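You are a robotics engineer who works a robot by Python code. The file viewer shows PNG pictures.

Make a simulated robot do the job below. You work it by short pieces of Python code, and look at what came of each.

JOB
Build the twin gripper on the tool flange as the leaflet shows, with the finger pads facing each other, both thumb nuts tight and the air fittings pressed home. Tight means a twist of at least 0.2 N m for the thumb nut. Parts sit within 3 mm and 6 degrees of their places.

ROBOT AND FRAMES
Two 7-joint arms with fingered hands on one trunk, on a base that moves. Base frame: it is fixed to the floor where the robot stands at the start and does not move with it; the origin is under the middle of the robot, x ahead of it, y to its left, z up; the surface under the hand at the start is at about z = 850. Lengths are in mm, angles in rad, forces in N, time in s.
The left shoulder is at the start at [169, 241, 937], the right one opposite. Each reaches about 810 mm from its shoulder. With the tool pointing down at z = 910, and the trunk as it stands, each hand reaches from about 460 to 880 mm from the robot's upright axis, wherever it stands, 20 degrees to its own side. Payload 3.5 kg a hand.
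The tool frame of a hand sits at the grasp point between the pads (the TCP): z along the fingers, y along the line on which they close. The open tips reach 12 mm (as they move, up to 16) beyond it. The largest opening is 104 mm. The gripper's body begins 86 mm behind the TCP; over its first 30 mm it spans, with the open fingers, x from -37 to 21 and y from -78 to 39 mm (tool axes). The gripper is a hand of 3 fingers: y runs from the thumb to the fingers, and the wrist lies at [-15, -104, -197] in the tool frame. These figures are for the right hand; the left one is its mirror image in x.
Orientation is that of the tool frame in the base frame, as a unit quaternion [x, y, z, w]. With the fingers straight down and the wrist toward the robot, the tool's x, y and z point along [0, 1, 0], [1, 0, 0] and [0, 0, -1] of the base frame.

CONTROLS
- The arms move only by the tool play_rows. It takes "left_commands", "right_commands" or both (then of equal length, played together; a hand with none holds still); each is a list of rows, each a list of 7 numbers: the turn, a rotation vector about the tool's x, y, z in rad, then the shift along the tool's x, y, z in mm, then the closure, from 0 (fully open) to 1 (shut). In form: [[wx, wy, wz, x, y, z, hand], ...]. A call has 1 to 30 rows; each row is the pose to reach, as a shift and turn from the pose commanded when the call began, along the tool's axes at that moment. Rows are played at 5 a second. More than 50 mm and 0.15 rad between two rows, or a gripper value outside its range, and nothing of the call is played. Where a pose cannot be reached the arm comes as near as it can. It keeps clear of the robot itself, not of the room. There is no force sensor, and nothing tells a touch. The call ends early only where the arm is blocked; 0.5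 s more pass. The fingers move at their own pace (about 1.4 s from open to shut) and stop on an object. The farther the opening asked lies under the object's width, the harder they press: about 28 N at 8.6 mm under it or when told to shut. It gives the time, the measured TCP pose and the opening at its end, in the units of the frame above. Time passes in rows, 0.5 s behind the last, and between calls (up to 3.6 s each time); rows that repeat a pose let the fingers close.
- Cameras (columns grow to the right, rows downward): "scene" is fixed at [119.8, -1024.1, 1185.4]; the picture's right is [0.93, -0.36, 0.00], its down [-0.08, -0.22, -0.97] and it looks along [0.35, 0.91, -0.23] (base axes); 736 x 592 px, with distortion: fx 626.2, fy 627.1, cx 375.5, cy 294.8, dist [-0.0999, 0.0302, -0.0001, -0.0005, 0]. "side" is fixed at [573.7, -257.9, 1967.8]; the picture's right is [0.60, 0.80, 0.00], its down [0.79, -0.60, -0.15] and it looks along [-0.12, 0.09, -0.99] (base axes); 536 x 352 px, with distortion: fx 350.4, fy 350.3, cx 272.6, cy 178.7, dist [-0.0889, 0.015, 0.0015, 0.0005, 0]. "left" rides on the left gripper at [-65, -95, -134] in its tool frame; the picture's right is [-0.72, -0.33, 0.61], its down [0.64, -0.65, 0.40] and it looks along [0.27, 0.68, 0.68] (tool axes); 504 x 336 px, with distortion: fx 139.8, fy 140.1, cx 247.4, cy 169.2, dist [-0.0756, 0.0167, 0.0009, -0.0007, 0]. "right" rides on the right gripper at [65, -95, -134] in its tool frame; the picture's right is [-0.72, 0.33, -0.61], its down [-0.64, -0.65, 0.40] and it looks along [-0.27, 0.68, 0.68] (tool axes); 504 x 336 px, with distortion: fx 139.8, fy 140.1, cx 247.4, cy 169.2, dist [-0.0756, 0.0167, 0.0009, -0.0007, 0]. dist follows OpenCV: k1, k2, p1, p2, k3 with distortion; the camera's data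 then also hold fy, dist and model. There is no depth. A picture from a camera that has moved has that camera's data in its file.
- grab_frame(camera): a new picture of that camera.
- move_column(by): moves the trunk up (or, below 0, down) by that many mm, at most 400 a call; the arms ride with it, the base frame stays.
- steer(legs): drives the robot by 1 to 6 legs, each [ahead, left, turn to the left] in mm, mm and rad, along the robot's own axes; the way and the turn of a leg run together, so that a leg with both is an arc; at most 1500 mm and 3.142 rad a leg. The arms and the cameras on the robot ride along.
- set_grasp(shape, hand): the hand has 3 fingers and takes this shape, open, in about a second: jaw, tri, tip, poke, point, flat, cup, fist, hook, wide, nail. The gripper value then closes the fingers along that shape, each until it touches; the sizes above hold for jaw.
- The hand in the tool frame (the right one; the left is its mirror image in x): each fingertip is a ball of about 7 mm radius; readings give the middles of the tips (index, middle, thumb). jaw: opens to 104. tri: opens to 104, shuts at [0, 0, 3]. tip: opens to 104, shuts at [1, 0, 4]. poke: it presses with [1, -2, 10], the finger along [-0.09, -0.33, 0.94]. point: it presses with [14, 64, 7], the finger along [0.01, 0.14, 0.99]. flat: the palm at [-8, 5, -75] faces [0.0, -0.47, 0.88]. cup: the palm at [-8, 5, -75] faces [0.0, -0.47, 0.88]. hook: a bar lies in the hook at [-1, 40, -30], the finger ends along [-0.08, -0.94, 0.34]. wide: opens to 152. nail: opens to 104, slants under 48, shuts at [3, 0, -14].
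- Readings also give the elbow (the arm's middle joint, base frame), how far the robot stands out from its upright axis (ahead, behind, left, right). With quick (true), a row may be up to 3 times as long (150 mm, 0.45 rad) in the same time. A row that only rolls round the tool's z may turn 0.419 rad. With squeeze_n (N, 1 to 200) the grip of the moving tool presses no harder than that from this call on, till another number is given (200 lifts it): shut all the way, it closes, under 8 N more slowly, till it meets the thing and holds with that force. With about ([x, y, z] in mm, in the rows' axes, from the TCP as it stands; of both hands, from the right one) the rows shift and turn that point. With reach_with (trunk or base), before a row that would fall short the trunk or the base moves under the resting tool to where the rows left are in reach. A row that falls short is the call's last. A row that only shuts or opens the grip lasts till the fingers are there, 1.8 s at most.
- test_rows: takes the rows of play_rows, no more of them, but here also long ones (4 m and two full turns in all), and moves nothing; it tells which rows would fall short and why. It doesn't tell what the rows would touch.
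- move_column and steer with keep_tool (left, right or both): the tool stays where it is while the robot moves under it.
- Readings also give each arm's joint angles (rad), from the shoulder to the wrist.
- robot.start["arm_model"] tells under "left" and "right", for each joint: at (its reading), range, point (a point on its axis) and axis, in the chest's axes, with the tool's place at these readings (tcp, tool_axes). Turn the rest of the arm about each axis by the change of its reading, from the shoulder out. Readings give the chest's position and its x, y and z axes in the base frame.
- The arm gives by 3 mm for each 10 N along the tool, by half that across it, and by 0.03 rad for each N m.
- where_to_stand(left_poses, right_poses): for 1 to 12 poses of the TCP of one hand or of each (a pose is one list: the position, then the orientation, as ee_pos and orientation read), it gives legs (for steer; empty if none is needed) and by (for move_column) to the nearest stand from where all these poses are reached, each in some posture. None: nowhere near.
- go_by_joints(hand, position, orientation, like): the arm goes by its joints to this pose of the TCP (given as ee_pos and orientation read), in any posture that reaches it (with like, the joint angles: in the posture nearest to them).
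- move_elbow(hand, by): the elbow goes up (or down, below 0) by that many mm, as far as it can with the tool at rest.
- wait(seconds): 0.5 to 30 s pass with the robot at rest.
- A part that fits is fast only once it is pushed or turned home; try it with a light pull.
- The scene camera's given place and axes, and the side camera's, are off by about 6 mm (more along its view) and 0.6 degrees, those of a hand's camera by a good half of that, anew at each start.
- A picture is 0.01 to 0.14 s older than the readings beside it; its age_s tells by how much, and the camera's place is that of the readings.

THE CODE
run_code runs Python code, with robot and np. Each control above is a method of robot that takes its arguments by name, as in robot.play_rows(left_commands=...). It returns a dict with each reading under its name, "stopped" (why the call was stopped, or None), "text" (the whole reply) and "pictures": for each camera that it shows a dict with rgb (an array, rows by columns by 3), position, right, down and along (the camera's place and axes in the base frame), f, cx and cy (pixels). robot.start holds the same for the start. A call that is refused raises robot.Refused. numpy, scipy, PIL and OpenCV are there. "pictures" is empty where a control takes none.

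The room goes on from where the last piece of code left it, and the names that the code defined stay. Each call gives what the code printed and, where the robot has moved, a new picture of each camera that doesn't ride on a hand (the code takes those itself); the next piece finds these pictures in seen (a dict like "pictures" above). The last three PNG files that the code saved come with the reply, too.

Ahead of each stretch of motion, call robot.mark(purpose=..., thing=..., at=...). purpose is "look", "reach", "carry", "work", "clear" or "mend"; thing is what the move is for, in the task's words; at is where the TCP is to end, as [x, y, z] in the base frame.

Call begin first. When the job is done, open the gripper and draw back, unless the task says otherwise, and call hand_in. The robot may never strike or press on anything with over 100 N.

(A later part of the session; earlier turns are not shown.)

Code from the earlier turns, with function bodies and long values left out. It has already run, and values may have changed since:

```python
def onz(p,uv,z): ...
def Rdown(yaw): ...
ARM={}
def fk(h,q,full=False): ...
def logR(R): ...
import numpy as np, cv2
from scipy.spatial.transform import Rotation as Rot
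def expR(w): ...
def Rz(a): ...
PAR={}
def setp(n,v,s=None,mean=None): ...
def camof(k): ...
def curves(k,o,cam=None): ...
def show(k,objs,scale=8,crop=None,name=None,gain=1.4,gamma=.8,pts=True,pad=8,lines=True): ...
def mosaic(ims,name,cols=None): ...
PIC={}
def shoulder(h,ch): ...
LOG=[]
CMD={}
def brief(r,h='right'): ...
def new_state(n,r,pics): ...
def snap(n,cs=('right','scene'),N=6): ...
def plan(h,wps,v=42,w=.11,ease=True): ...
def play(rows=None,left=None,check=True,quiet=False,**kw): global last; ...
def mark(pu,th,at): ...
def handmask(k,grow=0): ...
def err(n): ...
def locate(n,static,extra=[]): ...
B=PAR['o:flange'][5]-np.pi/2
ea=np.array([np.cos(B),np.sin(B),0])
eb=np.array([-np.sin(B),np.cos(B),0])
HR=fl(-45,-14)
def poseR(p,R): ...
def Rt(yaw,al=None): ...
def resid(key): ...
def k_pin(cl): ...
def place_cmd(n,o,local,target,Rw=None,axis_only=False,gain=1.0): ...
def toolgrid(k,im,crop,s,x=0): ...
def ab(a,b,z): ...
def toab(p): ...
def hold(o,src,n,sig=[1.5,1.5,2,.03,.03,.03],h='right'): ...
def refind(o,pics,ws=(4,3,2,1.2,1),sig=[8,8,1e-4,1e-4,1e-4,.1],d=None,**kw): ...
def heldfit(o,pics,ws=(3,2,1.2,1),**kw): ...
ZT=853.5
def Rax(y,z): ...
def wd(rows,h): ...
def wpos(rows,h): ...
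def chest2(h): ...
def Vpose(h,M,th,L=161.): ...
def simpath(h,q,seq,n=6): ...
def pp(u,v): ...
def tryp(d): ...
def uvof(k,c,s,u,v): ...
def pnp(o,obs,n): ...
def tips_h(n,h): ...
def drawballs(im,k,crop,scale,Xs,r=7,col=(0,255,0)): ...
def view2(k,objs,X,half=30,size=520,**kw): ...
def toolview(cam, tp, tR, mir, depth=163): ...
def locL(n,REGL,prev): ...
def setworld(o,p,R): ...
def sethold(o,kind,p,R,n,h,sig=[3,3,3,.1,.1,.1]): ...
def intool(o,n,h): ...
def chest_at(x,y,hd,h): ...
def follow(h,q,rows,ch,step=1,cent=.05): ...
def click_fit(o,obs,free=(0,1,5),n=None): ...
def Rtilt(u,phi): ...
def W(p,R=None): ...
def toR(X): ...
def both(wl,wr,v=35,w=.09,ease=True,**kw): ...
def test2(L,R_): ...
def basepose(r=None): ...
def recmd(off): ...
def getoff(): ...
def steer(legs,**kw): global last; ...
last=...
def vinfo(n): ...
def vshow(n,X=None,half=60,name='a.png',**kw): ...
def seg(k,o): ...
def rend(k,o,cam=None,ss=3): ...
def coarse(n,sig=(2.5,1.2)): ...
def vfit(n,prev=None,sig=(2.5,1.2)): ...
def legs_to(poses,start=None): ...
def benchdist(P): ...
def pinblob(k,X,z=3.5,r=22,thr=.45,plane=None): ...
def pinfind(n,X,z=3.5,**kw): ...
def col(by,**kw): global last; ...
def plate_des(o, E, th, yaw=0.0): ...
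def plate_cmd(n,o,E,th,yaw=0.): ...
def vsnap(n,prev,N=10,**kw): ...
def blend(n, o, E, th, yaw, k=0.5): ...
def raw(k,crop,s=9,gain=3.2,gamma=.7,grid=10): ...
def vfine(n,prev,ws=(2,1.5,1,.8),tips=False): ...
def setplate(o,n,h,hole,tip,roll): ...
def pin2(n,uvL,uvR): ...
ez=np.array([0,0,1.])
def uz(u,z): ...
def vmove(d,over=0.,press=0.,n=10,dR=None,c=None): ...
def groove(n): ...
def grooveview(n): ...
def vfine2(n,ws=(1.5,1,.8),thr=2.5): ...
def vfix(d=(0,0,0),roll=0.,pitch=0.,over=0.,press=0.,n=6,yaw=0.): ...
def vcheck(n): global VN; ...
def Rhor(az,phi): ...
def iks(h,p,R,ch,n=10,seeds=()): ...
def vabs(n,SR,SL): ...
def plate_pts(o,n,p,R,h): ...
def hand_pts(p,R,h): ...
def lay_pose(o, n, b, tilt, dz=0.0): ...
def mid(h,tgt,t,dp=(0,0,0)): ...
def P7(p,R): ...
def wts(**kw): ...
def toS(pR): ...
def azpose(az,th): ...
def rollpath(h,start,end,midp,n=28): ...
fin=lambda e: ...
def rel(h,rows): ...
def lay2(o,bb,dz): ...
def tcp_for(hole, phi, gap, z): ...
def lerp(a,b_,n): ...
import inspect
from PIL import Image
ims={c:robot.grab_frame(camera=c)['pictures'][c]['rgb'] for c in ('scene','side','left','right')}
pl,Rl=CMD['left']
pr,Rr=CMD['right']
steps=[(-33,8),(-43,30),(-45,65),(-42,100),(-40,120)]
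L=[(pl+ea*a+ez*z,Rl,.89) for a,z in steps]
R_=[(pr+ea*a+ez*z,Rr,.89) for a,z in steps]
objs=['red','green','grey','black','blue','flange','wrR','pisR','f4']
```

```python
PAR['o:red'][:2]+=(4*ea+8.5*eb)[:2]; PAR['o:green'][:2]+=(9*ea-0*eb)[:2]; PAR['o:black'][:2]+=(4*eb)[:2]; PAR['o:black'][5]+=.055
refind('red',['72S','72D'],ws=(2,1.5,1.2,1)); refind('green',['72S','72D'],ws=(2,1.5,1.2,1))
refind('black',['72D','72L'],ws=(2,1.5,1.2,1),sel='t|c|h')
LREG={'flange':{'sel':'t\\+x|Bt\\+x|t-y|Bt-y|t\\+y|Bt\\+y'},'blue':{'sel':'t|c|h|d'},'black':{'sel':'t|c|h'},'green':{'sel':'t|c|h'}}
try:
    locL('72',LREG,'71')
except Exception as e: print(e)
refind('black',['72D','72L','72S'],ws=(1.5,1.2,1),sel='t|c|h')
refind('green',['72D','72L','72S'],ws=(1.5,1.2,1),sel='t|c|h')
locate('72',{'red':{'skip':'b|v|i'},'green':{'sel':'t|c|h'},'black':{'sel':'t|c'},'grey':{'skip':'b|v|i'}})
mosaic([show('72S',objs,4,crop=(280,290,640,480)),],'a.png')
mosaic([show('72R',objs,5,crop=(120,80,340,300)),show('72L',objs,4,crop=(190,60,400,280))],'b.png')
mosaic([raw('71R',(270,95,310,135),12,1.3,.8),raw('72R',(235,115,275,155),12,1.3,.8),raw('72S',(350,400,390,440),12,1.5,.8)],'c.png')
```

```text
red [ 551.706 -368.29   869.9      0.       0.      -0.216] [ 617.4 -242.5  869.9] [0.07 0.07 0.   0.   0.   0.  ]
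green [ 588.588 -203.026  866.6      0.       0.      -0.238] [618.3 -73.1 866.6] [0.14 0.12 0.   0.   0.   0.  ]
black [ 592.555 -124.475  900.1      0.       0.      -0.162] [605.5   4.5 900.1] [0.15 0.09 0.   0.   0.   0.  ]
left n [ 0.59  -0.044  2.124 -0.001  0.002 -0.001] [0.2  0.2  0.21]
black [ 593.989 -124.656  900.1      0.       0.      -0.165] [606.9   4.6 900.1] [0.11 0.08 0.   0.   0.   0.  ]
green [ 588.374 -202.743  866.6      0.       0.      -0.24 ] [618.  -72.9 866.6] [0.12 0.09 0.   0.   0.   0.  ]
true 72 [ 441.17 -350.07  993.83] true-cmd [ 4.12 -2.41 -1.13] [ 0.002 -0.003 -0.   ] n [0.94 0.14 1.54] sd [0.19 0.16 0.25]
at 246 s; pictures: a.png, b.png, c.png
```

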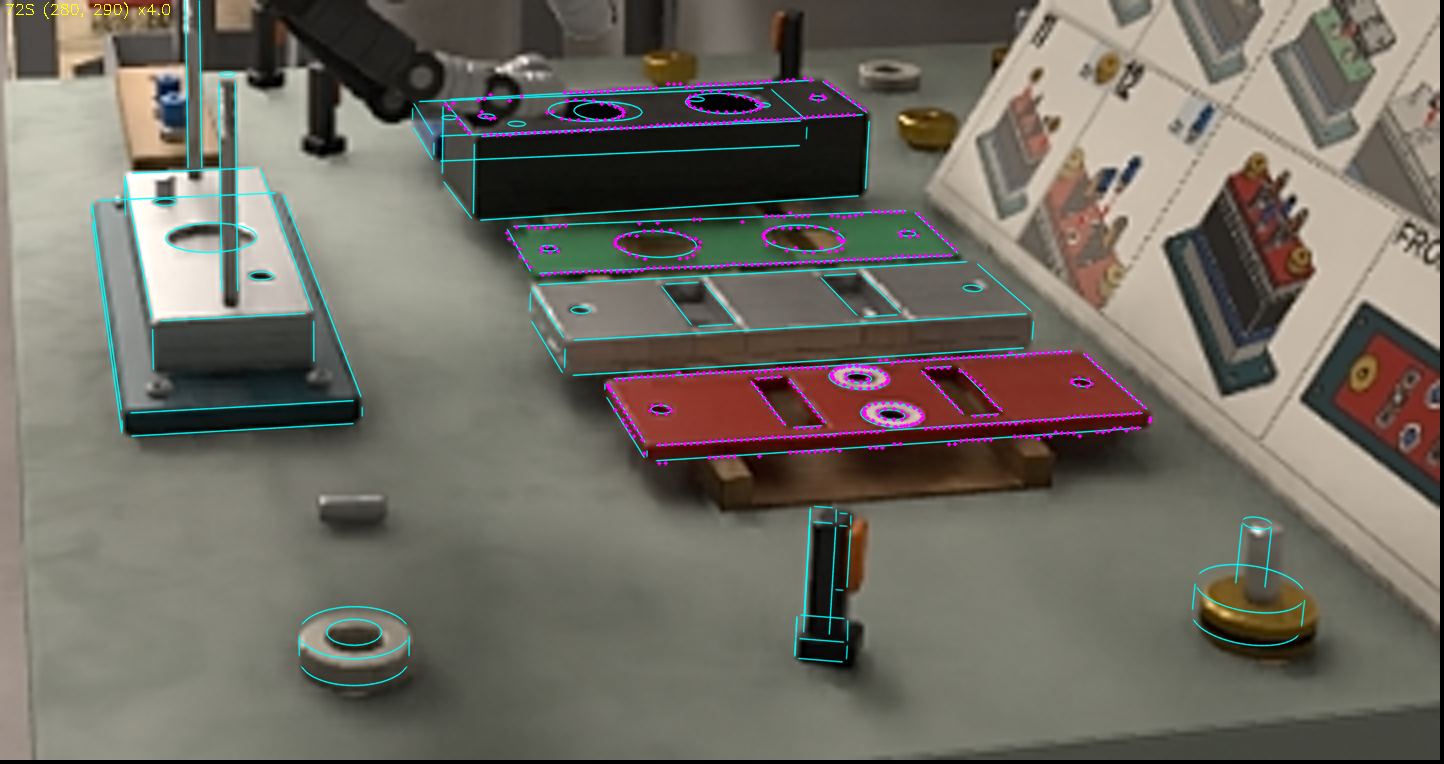

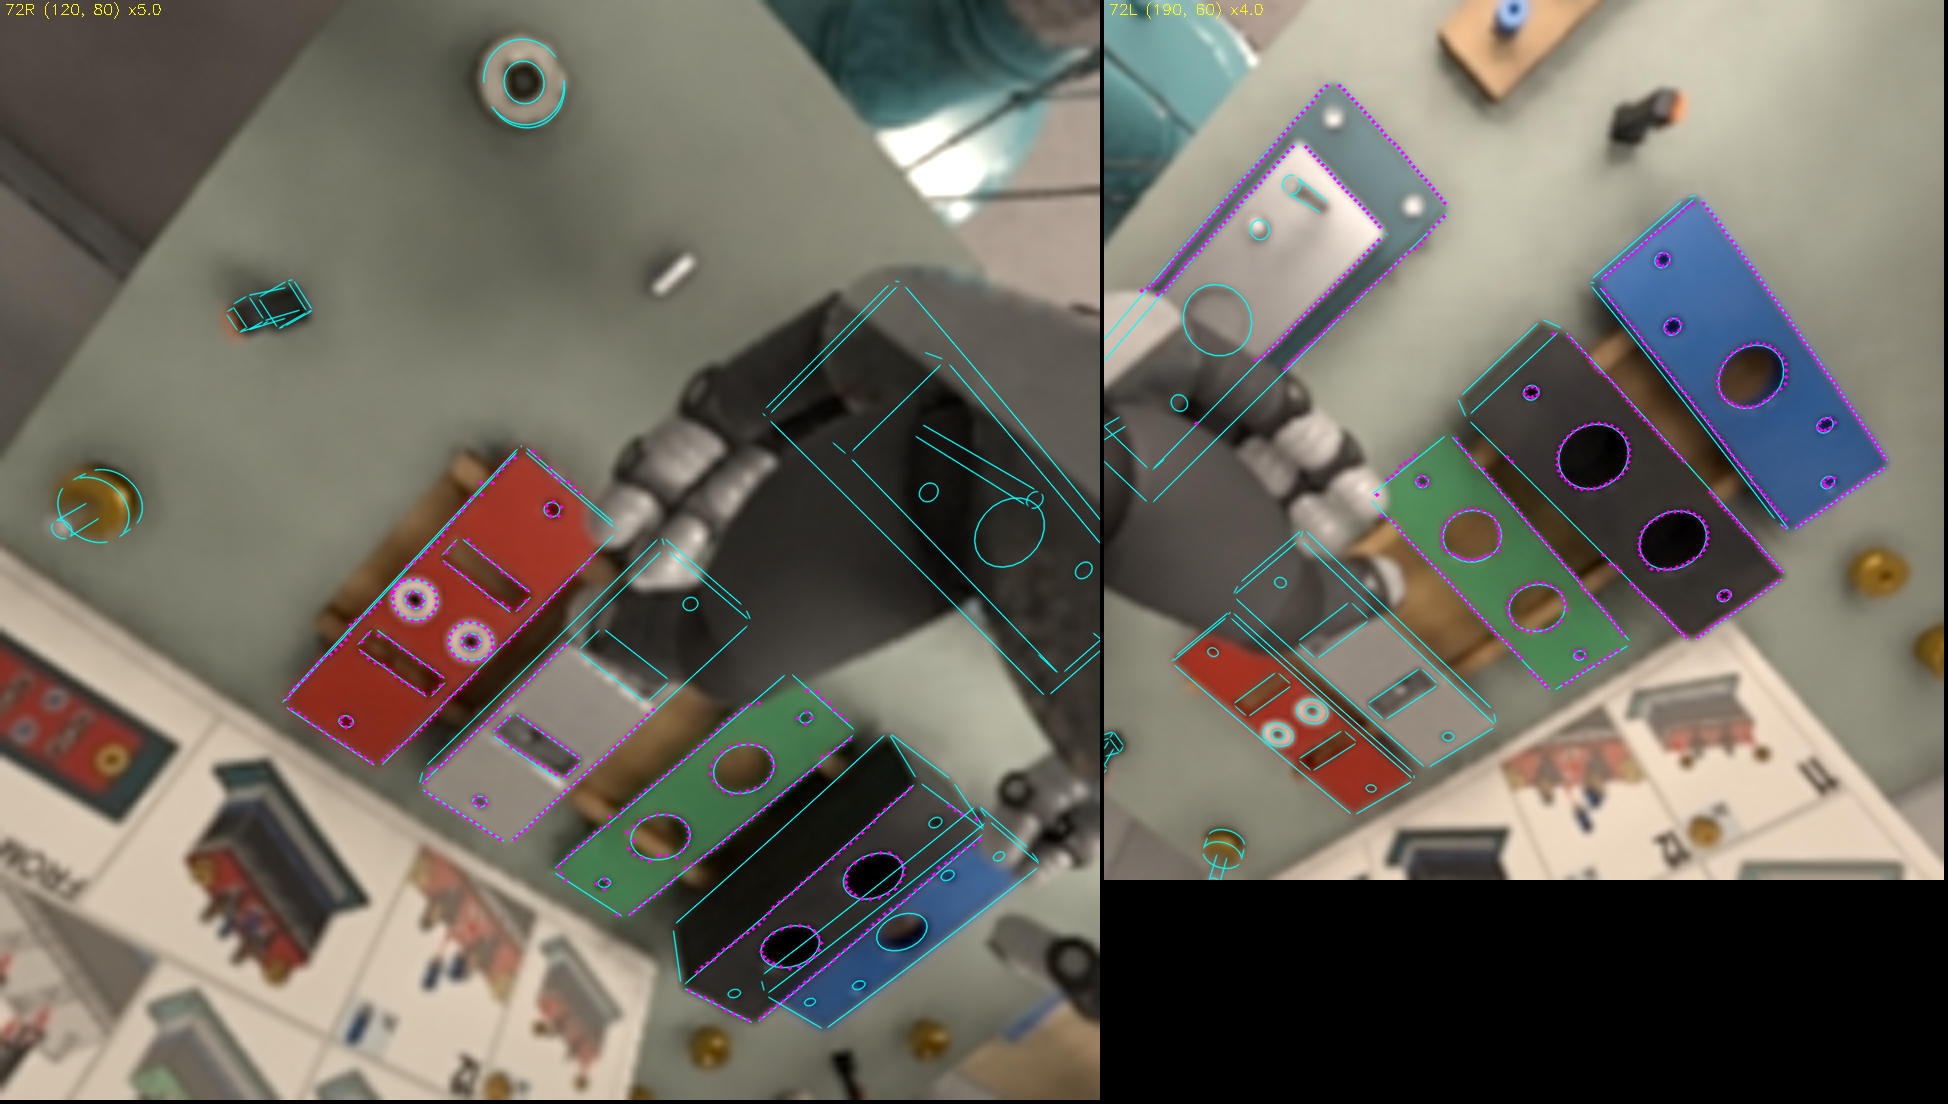

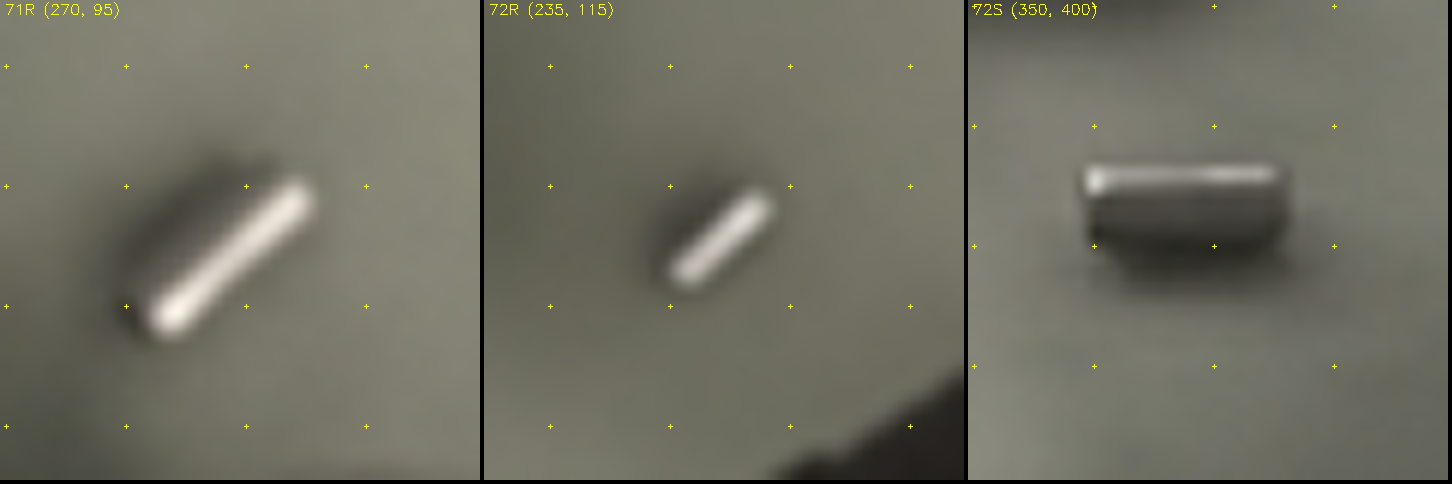

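```python
zc=ZT+3.5
c=camof('72S'); print('S',onz(c,np.array([[359.4,416.8],[376.2,416.6]]),zc))
locate('71',{'grey':{'skip':'b|v|i'},'black':{'sel':'t|c'},'wrR':{}})
c=camof('71R'); P=onz(c,np.array([uvof('71R',(270,95),12,155,325),uvof('71R',(270,95),12,300,187)]),zc+2); print('71R',P,np.arctan2(*(P[1]-P[0])[1::-1]))
c=camof('72R'); P=onz(c,np.array([uvof('72R',(235,115),12,676-484,280),uvof('72R',(235,115),12,764-484,197)]),zc+2); print('72R',P,np.arctan2(*(P[1]-P[0])[1::-1]))
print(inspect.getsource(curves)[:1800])
```

```text
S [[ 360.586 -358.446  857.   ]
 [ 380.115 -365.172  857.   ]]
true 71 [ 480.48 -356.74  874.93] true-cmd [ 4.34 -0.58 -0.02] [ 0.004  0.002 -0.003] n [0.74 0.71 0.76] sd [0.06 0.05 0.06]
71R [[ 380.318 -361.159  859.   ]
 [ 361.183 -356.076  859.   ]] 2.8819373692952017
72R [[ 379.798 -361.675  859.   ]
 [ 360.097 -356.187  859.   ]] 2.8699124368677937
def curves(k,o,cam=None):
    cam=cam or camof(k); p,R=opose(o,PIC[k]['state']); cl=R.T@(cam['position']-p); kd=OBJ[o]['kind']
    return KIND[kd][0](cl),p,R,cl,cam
at 246 s; pictures: none, as the robot has not moved
```

```python
PIN=np.array([370.5,-359.5,ZT+3.5]); PH=-0.28
print(ARM['right']['rng'].T, HR)
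PP=np.array([2.7,0,-10.5])
def pinpose(az,phi,zp=893.):
    R=Rhor(az,phi); return np.array([HR[0],HR[1],zp])-R@PP,R
Rp=Rdown(PH+np.pi/2); pp_=np.array([PIN[0],PIN[1],ZT-7])
res=[]
for (x,y) in [(-2,-181.5),(-18,-98),(33,-201),(60,-100),(40,-140)]:
  for hd in [-0.12,0.15,0.4,0.65]:
    for h in [250,350,490]:
        ch=chest_at(x,y,hd,h)
        s1=iks('right',pp_,Rp,ch,0,[[1.2,.6,-1.5,1.6,1.2,-1.2,.5],[.9,.8,-1.2,1.4,2.3,-1.75,-.55],[1.2,.6,-1.5,1.6,.5,-1.2,1.5]])
        o=[]
        for daz in (0,.25,.45):
            p,R=pinpose(B+np.pi+daz,.33); s=iks('right',p,R,ch,0,[[.9,.8,-1.2,1.4,2.3,-1.75,-.55],[1.3,.4,-1.7,1.4,1.8,-1.7,0]])
            o.append(s[0][0] if s else -1)
        res.append((x,y,hd,h,s1[0][0] if s1 else -1,o))
for r in res:
    if max(r[5])>0.05: print(r)
```

```text
[[-1.152 -0.401 -2.566  0.035 -2.862 -2.007 -3.002]
 [ 2.967  2.566  2.566  2.513  2.862  2.007  3.002]] [ 389.046 -218.1    882.231]
(-2, -181.5, -0.12, 250, np.float64(0.47), [np.float64(0.22), -1, -1])
(-2, -181.5, 0.15, 250, np.float64(0.25), [np.float64(0.39), np.float64(0.21), np.float64(0.04)])
(-2, -181.5, 0.15, 350, np.float64(0.5), [np.float64(0.3), -1, -1])
(-2, -181.5, 0.4, 250, np.float64(0.12), [np.float64(0.48), np.float64(0.33), np.float64(0.22)])
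(-2, -181.5, 0.4, 350, np.float64(0.38), [np.float64(0.42), np.float64(0.26), np.float64(0.12)])
(-2, -181.5, 0.65, 250, np.float64(0.07), [np.float64(0.53), np.float64(0.42), np.float64(0.33)])
(-2, -181.5, 0.65, 350, np.float64(0.35), [np.float64(0.47), np.float64(0.36), np.float64(0.27)])
(-18, -98, 0.15, 250, np.float64(0.41), [np.float64(0.27), np.float64(0.09), -1])
(-18, -98, 0.15, 350, np.float64(0.65), [np.float64(0.11), -1, -1])
(-18, -98, 0.4, 250, np.float64(0.31), [np.float64(0.35), np.float64(0.22), np.float64(0.13)])
(-18, -98, 0.4, 350, np.float64(0.56), [np.float64(0.28), np.float64(0.14), np.float64(0.02)])
(-18, -98, 0.65, 250, np.float64(0.31), [np.float64(0.36), np.float64(0.34), np.float64(0.25)])
(-18, -98, 0.65, 350, np.float64(0.56), [np.float64(0.33), np.float64(0.24), np.float64(0.17)])
(33, -201, -0.12, 250, np.float64(0.34), [np.float64(0.36), np.float64(0.09), -1])
(33, -201, 0.15, 250, np.float64(0.12), [np.float64(0.49), np.float64(0.32), np.float64(0.18)])
(33, -201, 0.15, 350, np.float64(0.39), [np.float64(0.42), np.float64(0.21), -1])
(33, -201, 0.4, 250, -1, [np.float64(0.57), np.float64(0.43), np.float64(0.32)])
(33, -201, 0.4, 350, np.float64(0.28), [np.float64(0.52), np.float64(0.37), np.float64(0.26)])
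(33, -201, 0.65, 250, -1, [np.float64(0.64), np.float64(0.51), np.float64(0.42)])
(33, -201, 0.65, 350, np.float64(0.25), [np.float64(0.56), np.float64(0.45), np.float64(0.37)])
(60, -100, -0.12, 250, np.float64(0.33), [np.float64(0.32), np.float64(0.15), np.float64(0.02)])
(60, -100, -0.12, 350, np.float64(0.58), [np.float64(0.22), -1, -1])
(60, -100, 0.15, 250, np.float64(0.17), [np.float64(0.43), np.float64(0.31), np.float64(0.21)])
(60, -100, 0.15, 350, np.float64(0.43), [np.float64(0.38), np.float64(0.25), np.float64(0.14)])
(60, -100, 0.4, 250, np.float64(0.11), [np.float64(0.53), np.float64(0.42), np.float64(0.33)])
(60, -100, 0.4, 350, np.float64(0.38), [np.float64(0.46), np.float64(0.36), np.float64(0.29)])
(60, -100, 0.65, 250, np.float64(0.17), [-1, np.float64(0.35), np.float64(0.47)])
(60, -100, 0.65, 350, np.float64(0.43), [np.float64(0.49), np.float64(0.44), np.float64(0.39)])
(60, -100, 0.65, 490, np.float64(0.9), [np.float64(0.25), -1, -1])
(40, -140, -0.12, 250, np.float64(0.35), [np.float64(0.32), np.float64(0.11), -1])
(40, -140, 0.15, 250, np.float64(0.16), [np.float64(0.44), np.float64(0.29), np.float64(0.18)])
(40, -140, 0.15, 350, np.float64(0.42), [np.float64(0.38), np.float64(0.22), np.float64(0.06)])
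(40, -140, 0.4, 250, np.float64(0.07), [np.float64(0.52), np.float64(0.4), np.float64(0.31)])
(40, -140, 0.4, 350, np.float64(0.34), [np.float64(0.47), np.float64(0.35), np.float64(0.26)])
(40, -140, 0.65, 250, np.float64(0.08), [np.float64(0.56), np.float64(0.48), np.float64(0.44)])
(40, -140, 0.65, 350, np.float64(0.36), [np.float64(0.5), np.float64(0.43), np.float64(0.36)])
at 246 s; pictures: none, as the robot has not moved
```

```python
import time
FC=PAR['o:flange'][:3].copy()
WR=np.array([-15,-104,-197.])
Y4=[B,B+.5,B+1,B+1.5,B-.5]
TASK={'cring':([839,-92,862],[0,.4,.8,-.4]),'pisF':([876,11,880],[0,.4,.8]),'wrF':([802,16,863],[0,.4,.8]),'wrR':([340,-446,863],[-1.2,-.6,0,.6,1.2]),'pisR':([581,-522,880],[-1,-.5,0,.5]),
 'blue':([610.6,-47.5,872],[B+np.pi/2]),'red':([552,-368,868],[B+np.pi/2]),'f2':([507,125,888],[1.57]),'f1':([495,5,888],[1.92]),'f3':([742,15,888],[.73]),'f4':([462,-489,888],[.77]),'fit':([424,5,883],[0,.6,1.2]),
 'flo':([385,-171,890],[B]),'fhi':([385,-171,1000],[B]),'fin':([385,-171,980],[B+np.pi/2]),'fin2':([385,-171,1030],[B+np.pi/2])}
def wd(p,yaw,sh): return np.linalg.norm(np.array(p)+Rdown(yaw)@WR-sh)
cand=[]
for a in (-40,0,45,90):
  for b in range(-200,361,40):
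    x,y,_=ab(a,b,0)
    for hd in np.arange(-.6,.81,.1):
      for h in (150,220,290,360,430):
        ch=chest_at(x,y,hd,h); sh=ch[0]+ch[1]@fk('right',np.zeros(7),True)[2][1]
        m=min(max(min(wd(p,yw,sh)-250,575-wd(p,yw,sh)) for yw in yws) for p,yws in TASK.values())
        if m>-15: cand.append((round(m),a,b,round(hd,2),h,sh.round()))
cand.sort(key=lambda c:-c[0]); print(len(cand))
for c in cand[:25]: print(c)
```

```text
0
at 246 s; pictures: none, as the robot has not moved
```

```python
print(fk('right',np.zeros(7),True)[2].round(), shoulder('right',chest_at(0,0,0,300)))
cand=[]
for a in (-40,0,45,90):
  for b in range(-200,361,40):
    x,y,_=ab(a,b,0)
    for hd in np.arange(-.6,.81,.1):
      for h in (80,150,220,290,360,430):
        ch=chest_at(x,y,hd,h); sh=shoulder('right',ch)
        ms={k:max(min(wd(p,yw,sh)-250,575-wd(p,yw,sh)) for yw in yws) for k,(p,yws) in TASK.items()}
        m=min(ms.values())
        if m>-60: cand.append((round(m),a,b,round(hd,2),h,sh.round(),sorted(ms,key=ms.get)[:3]))
cand.sort(key=lambda c:-c[0]); print(len(cand))
for c in cand[:25]: print(c)
```

```text
[[  20. -174.    0.]
 [  20. -240.    0.]
 [  20. -240.  -90.]
 [  49. -241. -302.]
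 [  20. -240. -391.]
 [  20. -240. -580.]
 [  20. -240. -635.]] [  68.994 -240.5   1242.786]
119
(-34, 90, 120, np.float64(0.7), 430, array([ 321.,  -41., 1373.]), ['f4', 'fhi', 'red'])
(-38, 90, 160, np.float64(0.5), 430, array([ 298.,  -41., 1373.]), ['f4', 'fhi', 'red'])
(-40, 45, 80, np.float64(0.8), 430, array([ 282.,  -49., 1373.]), ['fhi', 'f4', 'red'])
(-41, 45, 120, np.float64(0.6), 430, array([ 262.,  -52., 1373.]), ['fhi', 'f4', 'red'])
(-41, 90, 80, np.float64(0.8), 430, array([ 326.,  -59., 1373.]), ['fhi', 'f4', 'red'])
(-43, 45, 280, np.float64(-0.3), 80, array([ 164.,   -6., 1019.]), ['flo', 'f4', 'pisF'])
(-44, 90, 200, np.float64(0.2), 430, array([ 246.,  -46., 1373.]), ['f4', 'fhi', 'red'])
(-45, 45, 160, np.float64(0.4), 430, array([ 235.,  -48., 1373.]), ['f4', 'pisF', 'fhi'])
(-45, 90, 120, np.float64(0.6), 430, array([ 306.,  -61., 1373.]), ['fhi', 'f4', 'red'])
(-45, 90, 160, np.float64(0.4), 430, array([ 279.,  -57., 1373.]), ['fhi', 'f4', 'red'])
(-46, -40, 200, np.float64(0.3), 80, array([ 206.,   15., 1019.]), ['f4', 'flo', 'red'])
(-47, 45, 280, np.float64(-0.0), 80, array([ 241.,   24., 1019.]), ['flo', 'f4', 'fit'])
(-48, -40, 160, np.float64(0.5), 80, array([ 231.,   20., 1019.]), ['flo', 'f4', 'fit'])
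(-48, 0, 40, np.float64(0.8), 430, array([ 229.,  -79., 1373.]), ['fhi', 'pisF', 'cring'])
(-48, 45, 120, np.float64(0.5), 430, array([ 245.,  -70., 1373.]), ['fhi', 'pisF', 'f4'])
(-48, 90, 280, np.float64(-0.5), 80, array([ 153.,  -23., 1019.]), ['flo', 'pisF', 'f4'])
(-49, 0, 240, np.float64(0.2), 80, array([ 234.,   26., 1019.]), ['f4', 'flo', 'fit'])
(-49, 45, 120, np.float64(0.7), 430, array([ 277.,  -32., 1373.]), ['f4', 'fhi', 'red'])
(-49, 45, 280, np.float64(-0.2), 150, array([ 163.,    6., 1090.]), ['f4', 'flo', 'red'])
(-50, -40, 120, np.float64(0.7), 80, array([ 247.,   30., 1019.]), ['f4', 'flo', 'fit'])
(-50, 0, 80, np.float64(0.7), 430, array([ 225.,  -61., 1373.]), ['pisF', 'fhi', 'f4'])
(-50, 90, 200, np.float64(0.3), 430, array([ 267.,  -33., 1373.]), ['f4', 'fhi', 'red'])
(-50, 90, 280, np.float64(0.2), 220, array([ 275.,   35., 1162.]), ['fit', 'f4', 'fhi'])
(-51, -40, 160, np.float64(0.6), 150, array([ 221.,   28., 1090.]), ['f4', 'flo', 'fit'])
(-51, -40, 200, np.float64(0.3), 220, array([ 152.,   -2., 1162.]), ['f4', 'pisF', 'red'])
at 246 s; pictures: none, as the robot has not moved
```

```python
WL=np.array([15,-104,-197.])
def wd2(h,p,yaw,sh): return np.linalg.norm(np.array(p)+Rdown(yaw)@(WR if h=='right' else WL)-sh)
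H2=np.pi/2
T2={'cring':('left',[839,-92,862],[-.4,0,-.8]),'pisF':('left',[876,11,880],[0,-.4]),'wrF':('left',[802,16,863],[0,-.4,-.8]),'nutR':('left',[759,-82,863],[0,-.4,-.8]),
 'wrR':('right',[340,-446,863],[-1.2,-.6,0,.6,1.2]),'pisR':('right',[581,-522,880],[-1,-.5,0,.5]),
 'blue':('right',[610.6,-47.5,872],[B+H2]),'red':('right',[552,-368,868],[B+H2]),'f2':('left',[507,125,888],[-1.57]),'f1':('left',[495,5,888],[-1.22]),'f3':('left',[742,15,888],[.73]),'f4':('right',[462,-489,888],[.77]),'fit':('left',[431,40,883],[0,-.6,-1.2]),
 'flo':('right',[385,-171,890],[B]),'fhi':('right',[385,-171,1000],[B]),'fin':('right',[385,-171,980],[B+H2]),'fin2':('right',[385,-171,1030],[B+H2]),
 'Lflo':('left',[385,-171,890],[B,B-.5]),'Lfhi':('left',[385,-171,1000],[B,B-.5]),'Lfin':('left',[385,-171,980],[B-H2]),'Lfin2':('left',[385,-171,1030],[B-H2])}
cand=[]
for a in (-80,-40,0,45,90):
  for b in range(-240,121,30):
    x,y,_=ab(a,b,0)
    for hd in np.arange(-.8,.41,.1):
      for h in (80,150,220,290,360,430):
        ch=chest_at(x,y,hd,h); sh={s:shoulder(s,ch) for s in('left','right')}
        ms={k:max(min(wd2(s,p,yw,sh[s])-250,575-wd2(s,p,yw,sh[s])) for yw in yws) for k,(s,p,yws) in T2.items()}
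        m=min(ms.values())
        if m>-60: cand.append((round(m),a,b,round(hd,2),h,sh['left'].round(),sh['right'].round(),sorted(ms,key=ms.get)[:3]))
cand.sort(key=lambda c:-c[0]); print(len(cand))
for c in cand[:20]: print(c)
```

```text
247
(-16, 90, -120, np.float64(-0.2), 220, array([ 190.,   83., 1162.]), array([  94., -388., 1162.]), ['pisF', 'fit', 'Lfhi'])
(-16, 90, -60, np.float64(-0.3), 290, array([ 212.,  132., 1233.]), array([  70., -328., 1233.]), ['pisF', 'cring', 'blue'])
(-18, 90, -30, np.float64(-0.3), 290, array([ 219.,  161., 1233.]), array([  76., -299., 1233.]), ['cring', 'pisF', 'fit'])
(-21, 90, 60, np.float64(-0.5), 290, array([ 277.,  217., 1233.]), array([  46., -205., 1233.]), ['fit', 'red', 'fhi'])
(-22, 90, -90, np.float64(-0.2), 220, array([ 196.,  112., 1162.]), array([ 101., -359., 1162.]), ['fit', 'pisF', 'cring'])
(-22, 90, -30, np.float64(-0.4), 290, array([ 239.,  146., 1233.]), array([  51., -297., 1233.]), ['fit', 'blue', 'cring'])
(-23, 0, 90, np.float64(-0.4), 80, array([ 239.,  256., 1019.]), array([  52., -187., 1019.]), ['fit', 'cring', 'flo'])
(-23, 45, -90, np.float64(-0.1), 80, array([ 186.,  128., 1019.]), array([ 138., -351., 1019.]), ['pisF', 'fit', 'cring'])
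(-23, 90, 0, np.float64(-0.3), 290, array([ 225.,  190., 1233.]), array([  83., -269., 1233.]), ['fhi', 'cring', 'pisF'])
(-23, 90, 30, np.float64(-0.4), 290, array([ 252.,  205., 1233.]), array([  64., -238., 1233.]), ['fit', 'fhi', 'cring'])
(-24, 0, -60, np.float64(-0.3), 80, array([ 190.,  130., 1019.]), array([  48., -329., 1019.]), ['fit', 'pisF', 'blue'])
(-24, 0, 120, np.float64(-0.4), 80, array([ 246.,  285., 1019.]), array([  59., -158., 1019.]), ['cring', 'flo', 'pisF'])
(-24, 45, -90, np.float64(-0.2), 150, array([ 180.,  116., 1090.]), array([  85., -355., 1090.]), ['pisF', 'fit', 'cring'])
(-24, 90, 90, np.float64(-0.5), 290, array([ 283.,  247., 1233.]), array([  52., -175., 1233.]), ['red', 'fhi', 'fit'])
(-25, 45, -120, np.float64(-0.1), 80, array([ 179.,   99., 1019.]), array([ 131., -380., 1019.]), ['pisF', 'fit', 'cring'])
(-25, 90, -90, np.float64(-0.3), 290, array([ 206.,  102., 1233.]), array([  64., -357., 1233.]), ['blue', 'pisF', 'cring'])
(-25, 90, 0, np.float64(-0.4), 290, array([ 245.,  175., 1233.]), array([  58., -268., 1233.]), ['fit', 'blue', 'fhi'])
(-26, 0, -90, np.float64(-0.3), 80, array([ 183.,  101., 1019.]), array([  41., -358., 1019.]), ['blue', 'pisF', 'fit'])
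(-26, 45, -120, np.float64(-0.3), 150, array([ 194.,   70., 1090.]), array([  52., -389., 1090.]), ['Lflo', 'fit', 'blue'])
(-26, 45, -120, np.float64(-0.2), 80, array([ 201.,   82., 1019.]), array([ 105., -390., 1019.]), ['fit', 'Lflo', 'pisF'])
at 246 s; pictures: none, as the robot has not moved
```

```python
def Q(p,yaw): return P7(np.array(p,float),Rdown(yaw))
Lp=[Q([839,-92,862],-.5),Q([876,11,880],-.3),Q([802,16,863],-.4),Q([759,-82,863],-.5),Q([507,125,888],-1.57),Q([495,5,888],-1.22),Q([431,40,883],-1.2),Q([385,-171,890],-1.0),Q([385,-171,1000],-1.0),Q([385,-171,1000],B-H2)]
Rp_=[Q([340,-446,863],.6),Q([581,-522,880],0),Q([610.6,-47.5,872],B+H2),Q([552,-368,868],B+H2),Q([462,-489,888],.77),Q([385,-171,890],B),Q([385,-171,1000],B),Q([385,-171,1000],B+H2)]
def standof(r):
    if isinstance(r,str) or r.get('legs') is None: return r
    x,y,hd=last['robot x, y, heading']
    for a,l,t in r['legs']:
        if abs(t)<1e-6: d=np.array([a,l])
        else: d=np.array([[np.sin(t),np.cos(t)-1],[1-np.cos(t),np.sin(t)]])@[a,l]/t
        x,y=np.array([x,y])+Rz(hd)[:2,:2]@d; hd+=t
    return (round(x),round(y),round(hd,2),'ab',toab(np.array([x,y,0]))[:2],'h',round(last['chest position'][2]-945.5+r['by']))
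print(standof(wts(left_poses=Lp,right_poses=Rp_)))
print(standof(wts(left_poses=Lp)))
print(standof(wts(right_poses=Rp_)))
print(standof(wts(left_poses=Lp[2:],right_poses=Rp_)))
print(standof(wts(left_poses=Lp[3:],right_poses=Rp_)))
print(standof(wts(left_poses=Lp[:2],right_poses=Rp_[5:7])))
```

```text
{'legs': None, 'by': None}
(108, 107, -1.17, 'ab', array([ 83. , 127.9]), 'h', 389)
(-2, -182, 0.4, 'ab', array([  36.6, -177.8]), 'h', 289)
(34, 116, -0.38, 'ab', array([  8.3, 120.9]), 'h', -11)
(34, 116, -0.38, 'ab', array([  8.3, 120.9]), 'h', -11)
(108, 107, -1.17, 'ab', array([ 83. , 127.9]), 'h', 89)
at 246 s; pictures: scene, side
```

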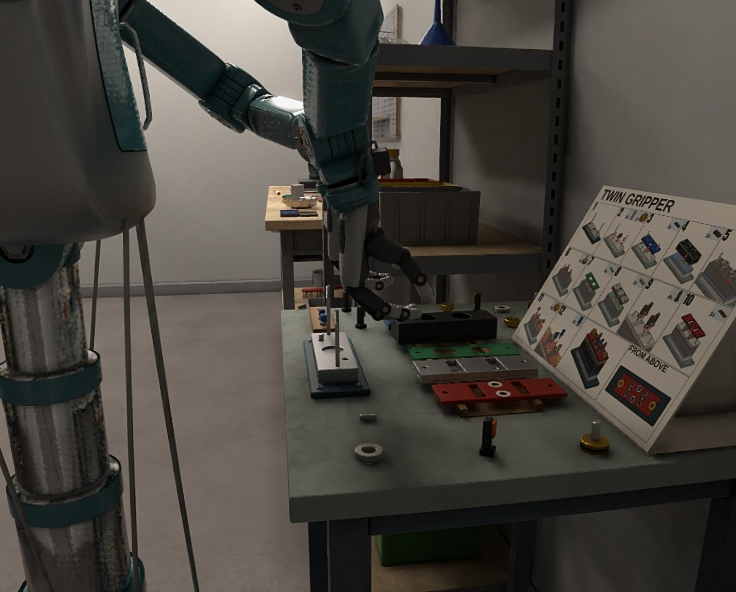

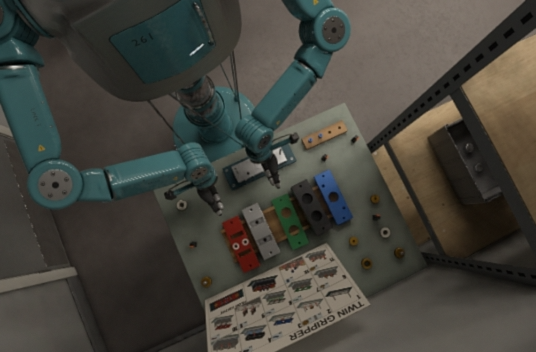

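```python
def best(p,R,ch,seeds=([1.0,.6,-1.3,1.6,.8,-1.2,0],[1.0,.6,-1.3,1.6,1.5,-1.2,1.],[.6,.3,-.6,1.6,0,-.5,0])):
    d=np.linalg.norm(np.array(p)+R@WR-shoulder('right',ch))
    if d<240 or d>578: return -1
    for sd in seeds:
        s=iks('right',np.array(p,float),R,ch,0,[sd])
        if s and s[0][0]>.15: return s[0][0]
    return 0
TK={k:[(p,Rdown(y)) for y in yws] for k,(p,yws) in TASK.items()}
TK['pin']=[(pp_,Rp)]; TK['pinin']=[pinpose(B+np.pi+.25,.33)]
TK['f1b']=[([495,5,888],Rdown(-1.22))]; TK['finb']=[([385,-171,980],Rdown(B-H2))]
Hs=(220,290,360,430,500); t0=time.time()
for a,b,hd in [(80,-80,.65),(80,-20,.65),(80,40,.65),(80,100,.65),(80,-20,.85),(80,40,.85),(80,40,.45),(80,100,.45)]:
    x,y,_=ab(a,b,0); out=[]
    for k,ps in TK.items():
        sd=dict(seeds=([.9,.8,-1.2,1.4,2.3,-1.75,-.55],)) if k=='pinin' else {}
        out.append(k+':'+''.join('#' if any(best(p,R,chest_at(x,y,hd,h),**sd)>.15 for p,R in ps) else '.' for h in Hs))
    print((a,b,hd),shoulder('right',chest_at(x,y,hd,360)).round(),' '.join(out))
    if time.time()-t0>100: break
```

```text
(80, -80, 0.65) [ 262. -245. 1303.] cring:###.. pisF:#.... wrF:###.. wrR:##### pisR:##### blue:##### red:##### f2:##### f1:##### f3:##### f4:##### fit:.#### flo:...## fhi:..... fin:....# fin2:..... pin:.#### pinin:.###. f1b:....# finb:...##
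(80, -20, 0.65) [ 274. -186. 1303.] cring:####. pisF:###.. wrF:####. wrR:##### pisR:##### blue:##### red:##### f2:##### f1:##### f3:##### f4:##### fit:..### flo:...## fhi:..... fin:....# fin2:..... pin:##### pinin:.###. f1b:....# finb:....#
(80, 40, 0.65) [ 287. -128. 1303.] cring:####. pisF:###.. wrF:##### wrR:##### pisR:##### blue:##### red:##### f2:##### f1:.#### f3:##### f4:####. fit:...## flo:...## fhi:..... fin:....# fin2:....# pin:##### pinin:..##. f1b:....# finb:....#
(80, 100, 0.65) [ 300.  -69. 1303.] cring:####. pisF:####. wrF:##### wrR:##### pisR:##### blue:##### red:####. f2:.#### f1:.#### f3:##### f4:###.. fit:...## flo:...## fhi:..... fin:...## fin2:....# pin:##### pinin:..#.. f1b:...## finb:....#
(80, -20, 0.85) [ 300. -143. 1303.] cring:####. pisF:####. wrF:##### wrR:.#### pisR:##### blue:##### red:##### f2:.#### f1:.#### f3:##### f4:##### fit:...## flo:...## fhi:..... fin:....# fin2:..... pin:##### pinin:..##. f1b:....# finb:....#
(80, 40, 0.85) [ 313.  -85. 1303.] cring:##### pisF:####. wrF:##### wrR:##### pisR:##### blue:##### red:####. f2:.#### f1:..### f3:##### f4:.###. fit:...## flo:...## fhi:..... fin:...## fin2:....# pin:.#### pinin:..##. f1b:...## finb:....#
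(80, 40, 0.45) [ 253. -164. 1303.] cring:####. pisF:##... wrF:####. wrR:##### pisR:##### blue:##### red:##### f2:##### f1:##### f3:##### f4:##### fit:..### flo:...## fhi:..... fin:....# fin2:..... pin:##### pinin:####. f1b:....# finb:....#
(80, 100, 0.45) [ 266. -106. 1303.] cring:####. pisF:###.. wrF:####. wrR:##### pisR:##### blue:##### red:####. f2:##### f1:##### f3:##### f4:####. fit:...## flo:...## fhi:..... fin:...## fin2:....# pin:##### pinin:###.. f1b:...## finb:....#
at 246 s; pictures: none, as the robot has not moved
```

```python
S_=set()
for c,r in LOG:
    try:
        x,y,hd=r['robot x, y, heading']; cp=np.array(r['chest position']); d=Rz(-hd)@(cp-[x,y,0])
        key=[k for k in r if 'chest' in k]
        S_.add((int(round(d[2]-945.5,-1)),int(round(d[0]))))
    except Exception as e: pass
print(sorted(S_)); print({k:last[k] for k in last if 'chest' in k or 'stands' in k or 'trunk' in k})
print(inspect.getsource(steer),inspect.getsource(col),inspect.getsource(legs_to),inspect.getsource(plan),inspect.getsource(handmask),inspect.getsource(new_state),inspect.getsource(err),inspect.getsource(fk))
```

```text
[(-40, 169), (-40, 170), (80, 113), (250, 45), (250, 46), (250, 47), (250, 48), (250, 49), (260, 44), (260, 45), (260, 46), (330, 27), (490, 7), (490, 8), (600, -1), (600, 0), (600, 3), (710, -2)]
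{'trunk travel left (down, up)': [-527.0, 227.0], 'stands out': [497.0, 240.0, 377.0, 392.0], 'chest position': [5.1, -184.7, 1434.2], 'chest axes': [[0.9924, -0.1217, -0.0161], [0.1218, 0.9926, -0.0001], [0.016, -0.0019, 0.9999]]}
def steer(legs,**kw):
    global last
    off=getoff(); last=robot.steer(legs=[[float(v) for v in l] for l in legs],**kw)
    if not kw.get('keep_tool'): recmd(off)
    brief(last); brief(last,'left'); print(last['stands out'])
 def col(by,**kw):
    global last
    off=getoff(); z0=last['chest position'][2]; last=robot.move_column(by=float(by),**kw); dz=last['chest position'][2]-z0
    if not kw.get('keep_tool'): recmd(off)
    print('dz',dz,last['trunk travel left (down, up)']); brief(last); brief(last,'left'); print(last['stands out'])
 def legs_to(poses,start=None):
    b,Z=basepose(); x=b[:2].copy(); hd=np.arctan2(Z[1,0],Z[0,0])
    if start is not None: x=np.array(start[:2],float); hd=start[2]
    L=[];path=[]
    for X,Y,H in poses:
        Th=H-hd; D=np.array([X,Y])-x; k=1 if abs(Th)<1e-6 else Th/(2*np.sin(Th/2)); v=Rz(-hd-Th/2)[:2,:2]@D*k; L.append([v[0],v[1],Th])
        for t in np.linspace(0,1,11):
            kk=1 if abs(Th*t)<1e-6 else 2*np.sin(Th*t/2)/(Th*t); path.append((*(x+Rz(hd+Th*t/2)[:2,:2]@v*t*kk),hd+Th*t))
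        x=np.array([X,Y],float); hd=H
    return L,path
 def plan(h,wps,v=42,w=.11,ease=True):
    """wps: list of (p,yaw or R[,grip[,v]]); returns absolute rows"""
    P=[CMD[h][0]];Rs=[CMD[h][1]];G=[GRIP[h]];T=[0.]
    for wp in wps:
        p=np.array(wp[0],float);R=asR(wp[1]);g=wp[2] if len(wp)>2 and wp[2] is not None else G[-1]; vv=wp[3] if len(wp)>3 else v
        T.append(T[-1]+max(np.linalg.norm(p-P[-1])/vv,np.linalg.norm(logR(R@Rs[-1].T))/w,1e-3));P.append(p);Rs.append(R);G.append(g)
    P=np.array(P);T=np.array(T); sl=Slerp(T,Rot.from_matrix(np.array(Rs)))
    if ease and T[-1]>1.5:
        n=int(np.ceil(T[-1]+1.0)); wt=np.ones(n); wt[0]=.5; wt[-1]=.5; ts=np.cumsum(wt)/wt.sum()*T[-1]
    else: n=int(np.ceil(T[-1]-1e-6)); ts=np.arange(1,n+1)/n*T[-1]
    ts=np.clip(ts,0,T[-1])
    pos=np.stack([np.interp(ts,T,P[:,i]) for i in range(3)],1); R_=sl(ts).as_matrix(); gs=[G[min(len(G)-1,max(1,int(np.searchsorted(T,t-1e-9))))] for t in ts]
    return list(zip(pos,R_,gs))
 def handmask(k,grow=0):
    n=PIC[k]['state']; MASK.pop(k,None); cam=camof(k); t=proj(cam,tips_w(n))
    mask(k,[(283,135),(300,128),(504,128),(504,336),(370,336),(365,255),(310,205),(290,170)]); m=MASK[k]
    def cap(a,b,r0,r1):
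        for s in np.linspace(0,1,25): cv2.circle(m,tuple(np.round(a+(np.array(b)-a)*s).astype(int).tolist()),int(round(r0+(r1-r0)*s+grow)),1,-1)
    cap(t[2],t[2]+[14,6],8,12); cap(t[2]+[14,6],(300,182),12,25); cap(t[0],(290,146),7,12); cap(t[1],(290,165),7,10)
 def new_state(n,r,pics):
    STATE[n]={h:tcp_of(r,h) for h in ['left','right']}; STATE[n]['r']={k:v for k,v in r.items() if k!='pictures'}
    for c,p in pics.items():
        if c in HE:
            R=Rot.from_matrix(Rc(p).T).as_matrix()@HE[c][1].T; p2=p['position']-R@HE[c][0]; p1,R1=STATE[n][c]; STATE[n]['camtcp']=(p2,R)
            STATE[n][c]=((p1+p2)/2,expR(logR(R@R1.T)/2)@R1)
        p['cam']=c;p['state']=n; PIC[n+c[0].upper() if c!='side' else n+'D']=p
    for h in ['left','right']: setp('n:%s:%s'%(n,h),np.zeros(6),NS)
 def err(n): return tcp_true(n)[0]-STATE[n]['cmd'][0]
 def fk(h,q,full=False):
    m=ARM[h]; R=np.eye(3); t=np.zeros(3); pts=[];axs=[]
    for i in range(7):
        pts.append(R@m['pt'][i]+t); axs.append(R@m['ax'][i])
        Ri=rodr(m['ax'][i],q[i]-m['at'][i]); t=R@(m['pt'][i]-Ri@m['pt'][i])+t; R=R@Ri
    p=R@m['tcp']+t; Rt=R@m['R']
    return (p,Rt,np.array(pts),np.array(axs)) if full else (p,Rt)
at 246 s; pictures: none, as the robot has not moved
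```

```python
def chest2(h):
    x=np.interp(h,[-40,0,80,160,250,330,410,490,600,710],[169.5,150,113,79,47,27,15,7.5,1,-2]); return np.array([x,0,945.5+h]),expR([0,np.arcsin((x-1)/355),0])
sdP=[1.2,.6,-1.5,1.6,1.2,-1.2,.5]; sdI=[.9,.8,-1.2,1.4,2.3,-1.75,-.55]
for (a,b) in [(55,-100),(70,-100),(60,-130)]:
  x,y,_=ab(a,b,0)
  for hd in (.3,.45,.6):
    for h in (250,290,330):
        ch=chest_at(x,y,hd,h); s1=iks('right',pp_,Rp,ch,0,[sdP]); o=[]
        for daz in (0,.25):
            s=iks('right',*pinpose(B+np.pi+daz,.33),ch,0,[sdI]); o.append((float(s[0][0]),s[0][3]) if s else -1)
        print(a,b,hd,h,(float(s1[0][0]),s1[0][3]) if s1 else -1,o)
```

```text
55 -100 0.3 250 (0.18, 4) [(0.43, 6), (0.31, 6)]
55 -100 0.3 290 (0.29, 4) [(0.4, 6), (0.28, 6)]
55 -100 0.3 330 (0.42, 4) [(0.36, 6), (0.23, 6)]
55 -100 0.45 250 (0.15, 4) [(0.46, 6), (0.36, 6)]
55 -100 0.45 290 (0.26, 4) [(0.44, 6), (0.34, 6)]
55 -100 0.45 330 (0.38, 4) [(0.41, 6), (0.3, 6)]
55 -100 0.6 250 (0.17, 4) [(0.49, 6), (0.41, 6)]
55 -100 0.6 290 (0.26, 4) [(0.45, 6), (0.38, 6)]
55 -100 0.6 330 (0.23, 3) [(0.43, 6), (0.34, 6)]
70 -100 0.3 250 (0.13, 4) [(0.46, 6), (0.35, 6)]
70 -100 0.3 290 (0.25, 4) [(0.44, 6), (0.32, 6)]
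70 -100 0.3 330 (0.37, 4) [(0.4, 6), (0.27, 6)]
70 -100 0.45 250 (0.11, 4) [(0.5, 6), (0.4, 6)]
70 -100 0.45 290 (0.22, 4) [(0.47, 6), (0.37, 6)]
70 -100 0.45 330 (0.34, 4) [(0.44, 6), (0.33, 6)]
70 -100 0.6 250 (0.13, 4) [(0.54, 6), (0.45, 6)]
70 -100 0.6 290 (0.23, 4) [(0.49, 6), (0.42, 6)]
70 -100 0.6 330 (0.11, 3) [(0.46, 6), (0.38, 6)]
60 -130 0.3 250 (0.12, 4) [(0.46, 6), (0.33, 6)]
60 -130 0.3 290 (0.24, 4) [(0.44, 6), (0.3, 6)]
60 -130 0.3 330 (0.37, 4) [(0.39, 6), (0.24, 6)]
60 -130 0.45 250 (0.09, 4) [(0.5, 6), (0.39, 6)]
60 -130 0.45 290 (0.2, 4) [(0.47, 6), (0.36, 6)]
60 -130 0.45 330 (0.33, 4) [(0.44, 6), (0.32, 6)]
60 -130 0.6 250 (0.09, 4) [(0.51, 6), (0.43, 6)]
60 -130 0.6 290 (0.19, 4) [(0.49, 6), (0.4, 6)]
60 -130 0.6 330 (0.12, 3) [(0.47, 6), (0.37, 6)]
at 246 s; pictures: none, as the robot has not moved
```

```python
def chest_now(): 
    return np.array(last['chest position'],float),Rot.from_matrix(np.array(last['chest axes']).T).as_matrix()
def qnow(h): return np.array(last[h+'_joint angles'])
def jrows(h,q1,p1,R1,g,n,ch=None,q0=None,lift=0):
    """rows along a joint-space line, corrected so that they start at CMD and end at p1,R1"""
    ch=ch or chest_now(); q0=qnow(h) if q0 is None else q0
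    F=lambda q:(lambda a:(ch[0]+ch[1]@a[0],ch[1]@a[1]))(fk(h,q))
    a0,a1=F(q0),F(q1); e0=(CMD[h][0]-a0[0],logR(CMD[h][1]@a0[1].T)); e1=(p1-a1[0],logR(R1@a1[1].T))
    wt=np.ones(n); wt[[0,-1]]=.5; ts=np.cumsum(wt)/wt.sum(); out=[]
    for t in ts:
        p,R=F(q0+(q1-q0)*t); out.append((p+e0[0]*(1-t)+e1[0]*t+ez*lift*np.sin(np.pi*t),expR(e0[1]*(1-t)+e1[1]*t)@R,g))
    return out
def steps(h,rows):
    P=[CMD[h]]+[r[:2] for r in rows]; return max(np.linalg.norm(b[0]-a[0]) for a,b in zip(P,P[1:])),max(np.linalg.norm(logR(b[1]@a[1].T)) for a,b in zip(P,P[1:]))
xP,yP,_=ab(50,-100,0); hdP=.35
def pre(p,R,x,y,hd):
    bx,by,bh=last['robot x, y, heading']; Z=Rz(bh-hd); return np.array([bx,by,0])+Z@(np.array(p)-[x,y,0]),Z@R
pR,RR1=pre([PIN[0],PIN[1],925+160],Rp,xP,yP,hdP)
bx,by,bh=last['robot x, y, heading']; pL=np.array([bx,by,0])+Rz(bh)@[450,280,1170]; RL1=Rdown(bh-.1)
ch=chest_now()
for h,p,R in (('right',pR,RR1),('left',pL,RL1)):
    print(h,p,qnow(h)); 
    for s in iks(h,p,R,ch,4,[qnow(h)+np.r_[0,0,0,0,0,0,2]])[:4]: print('  ',s)
```

```text
right [ 189.896 -560.723 1085.   ] [ 1.265  0.36  -1.979  1.63   0.853 -1.101 -1.464]
   (np.float64(0.25), array([ 0.74,  1.81, -1.49,  2.26,  1.84, -0.33, -0.91]), array([ -67., -720., 1467.]), 4)
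   (np.float64(0.25), array([ 0.6 ,  1.81, -1.38,  2.26,  1.88, -0.3 , -0.94]), array([ -61., -721., 1474.]), 4)
   (np.float64(0.25), array([-0.28,  1.99, -0.72,  2.26, -2.57, -0.13, -2.65]), array([  12., -714., 1527.]), 4)
   (np.float64(0.25), array([ 0.81,  1.81, -1.56,  2.26,  1.82, -0.35, -0.89]), array([ -70., -720., 1464.]), 4)
left [ 478.183   42.616 1170.   ] [ 0.932  0.342 -1.499  1.541  0.674 -1.267 -1.939]
   (np.float64(0.39), array([ 0.95,  1.16, -1.06,  2.12,  0.84, -1.18,  0.88]), array([ 209.,  302., 1360.]), 4)
   (np.float64(0.39), array([ 0.82,  1.13, -0.9 ,  2.12,  0.82, -1.23,  0.83]), array([ 205.,  298., 1343.]), 4)
   (np.float64(0.39), array([ 1.31,  1.21, -1.49,  2.12, -2.28,  1.06, -2.15]), array([ 216.,  305., 1400.]), 4)
   (np.float64(0.39), array([ 0.72,  1.09, -0.77,  2.12,  0.81, -1.28,  0.78]), array([ 202.,  293., 1326.]), 4)
at 246 s; pictures: none, as the robot has not moved
```

```python
pR,RR1=pre([PIN[0],PIN[1],945],Rp,xP,yP,hdP); pL[2]=1030
qR=iks('right',pR,RR1,ch,0,[[1.0,1.0,-1.5,1.8,1.2,-.8,0]]); qL=iks('left',pL,RL1,ch,0,[[.9,.7,-1.2,1.7,.7,-1.1,.9]]); print(qR,qL)
rr=jrows('right',qR[0][1],pR,RR1,.7,22,lift=25); ll=jrows('left',qL[0][1],pL,RL1,.7,22,lift=45)
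print(steps('right',rr),steps('left',ll))
for a,b in list(zip(ll,rr))[::2]: print(toab(a[0]),a[1][:,2].round(2),toab(a[0]+a[1]@[-65,-95,-134]),'|',toab(b[0]),b[1][:,2].round(2),toab(b[0]+b[1]@[65,-95,-134]))
print(test2(ll,rr))
```

```text
[(np.float64(0.64), array([-0.09,  1.41, -0.89,  1.87,  1.92, -0.19, -1.21]), array([ -30., -719., 1361.]), 4)] [(np.float64(0.62), array([ 0.63,  1.03, -1.09,  1.89,  0.51, -0.92,  0.92]), array([ 197.,  281., 1297.]), 4)]
(np.float64(28.42134276570583), np.float64(0.1468502403896618)) (np.float64(16.320169429991452), np.float64(0.1585574381133434))
[506.7 -63.7 996. ] [ 0.8  -0.13 -0.58] [ 447.5    1.7 1149. ] | [ 488.7 -249.   986.5] [ 0.76 -0.17 -0.62] [ 440.2 -318.  1141.7]
[ 503.2  -33.4 1006.8] [ 0.81  0.04 -0.58] [ 423.    29.  1151.3] | [ 441.6 -257.7  960.8] [ 0.63 -0.16 -0.76] [ 409.5 -342.8 1112.2]
[ 497.2   -4.7 1016.3] [ 0.77  0.2  -0.61] [ 398.3   48.2 1152.8] | [ 400.1 -267.1  945.7] [ 0.49 -0.13 -0.86] [ 375.9 -366.7 1089.5]
[ 489.5   21.5 1023.9] [ 0.68  0.33 -0.65] [ 375.6   59.8 1153.4] | [ 366.5 -279.3  937.9] [ 0.37 -0.09 -0.93] [ 341.7 -390.  1073.3]
[ 481.    45.  1029.2] [ 0.57  0.43 -0.7 ] [ 357.1   65.3 1153.4] | [ 340.9 -296.   934.4] [ 0.26 -0.04 -0.96] [ 309.  -413.1 1062.7]
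[ 472.9   65.7 1032.1] [ 0.43  0.47 -0.77] [ 344.    66.4 1153. ] | [ 322.9 -318.4  933. ] [ 0.18 -0.   -0.98] [ 279.1 -436.4 1057. ]
[ 465.8   83.7 1032.9] [ 0.3   0.47 -0.83] [ 337.1   65.2 1152.4] | [ 311.1 -346.9  932.5] [ 0.12  0.03 -0.99] [ 253.2 -460.  1055.3]
[ 460.5   99.6 1032.1] [ 0.18  0.41 -0.89] [ 336.2   63.9 1152.4] | [ 304.  -380.9  932.8] [ 0.07  0.04 -1.  ] [ 232.1 -484.  1056.9]
[ 457.4  113.9 1030.5] [ 0.08  0.31 -0.95] [ 340.6   64.4 1153.5] | [ 300.8 -418.9  934.2] [ 0.04  0.05 -1.  ] [ 216.1 -507.7 1061.2]
[ 456.5  127.2 1029.3] [ 0.02  0.19 -0.98] [ 349.1   68.2 1156.5] | [ 300.7 -458.8  937.5] [ 0.02  0.03 -1.  ] [ 205.6 -530.6 1067.9]
[ 457.6  140.2 1029.6] [-0.    0.04 -1.  ] [ 359.9   76.2 1162.1] | [ 303.6 -498.1  943.2] [ 0.    0.01 -1.  ] [ 200.8 -551.3 1076.6]
True
at 246 s; pictures: scene, side
```

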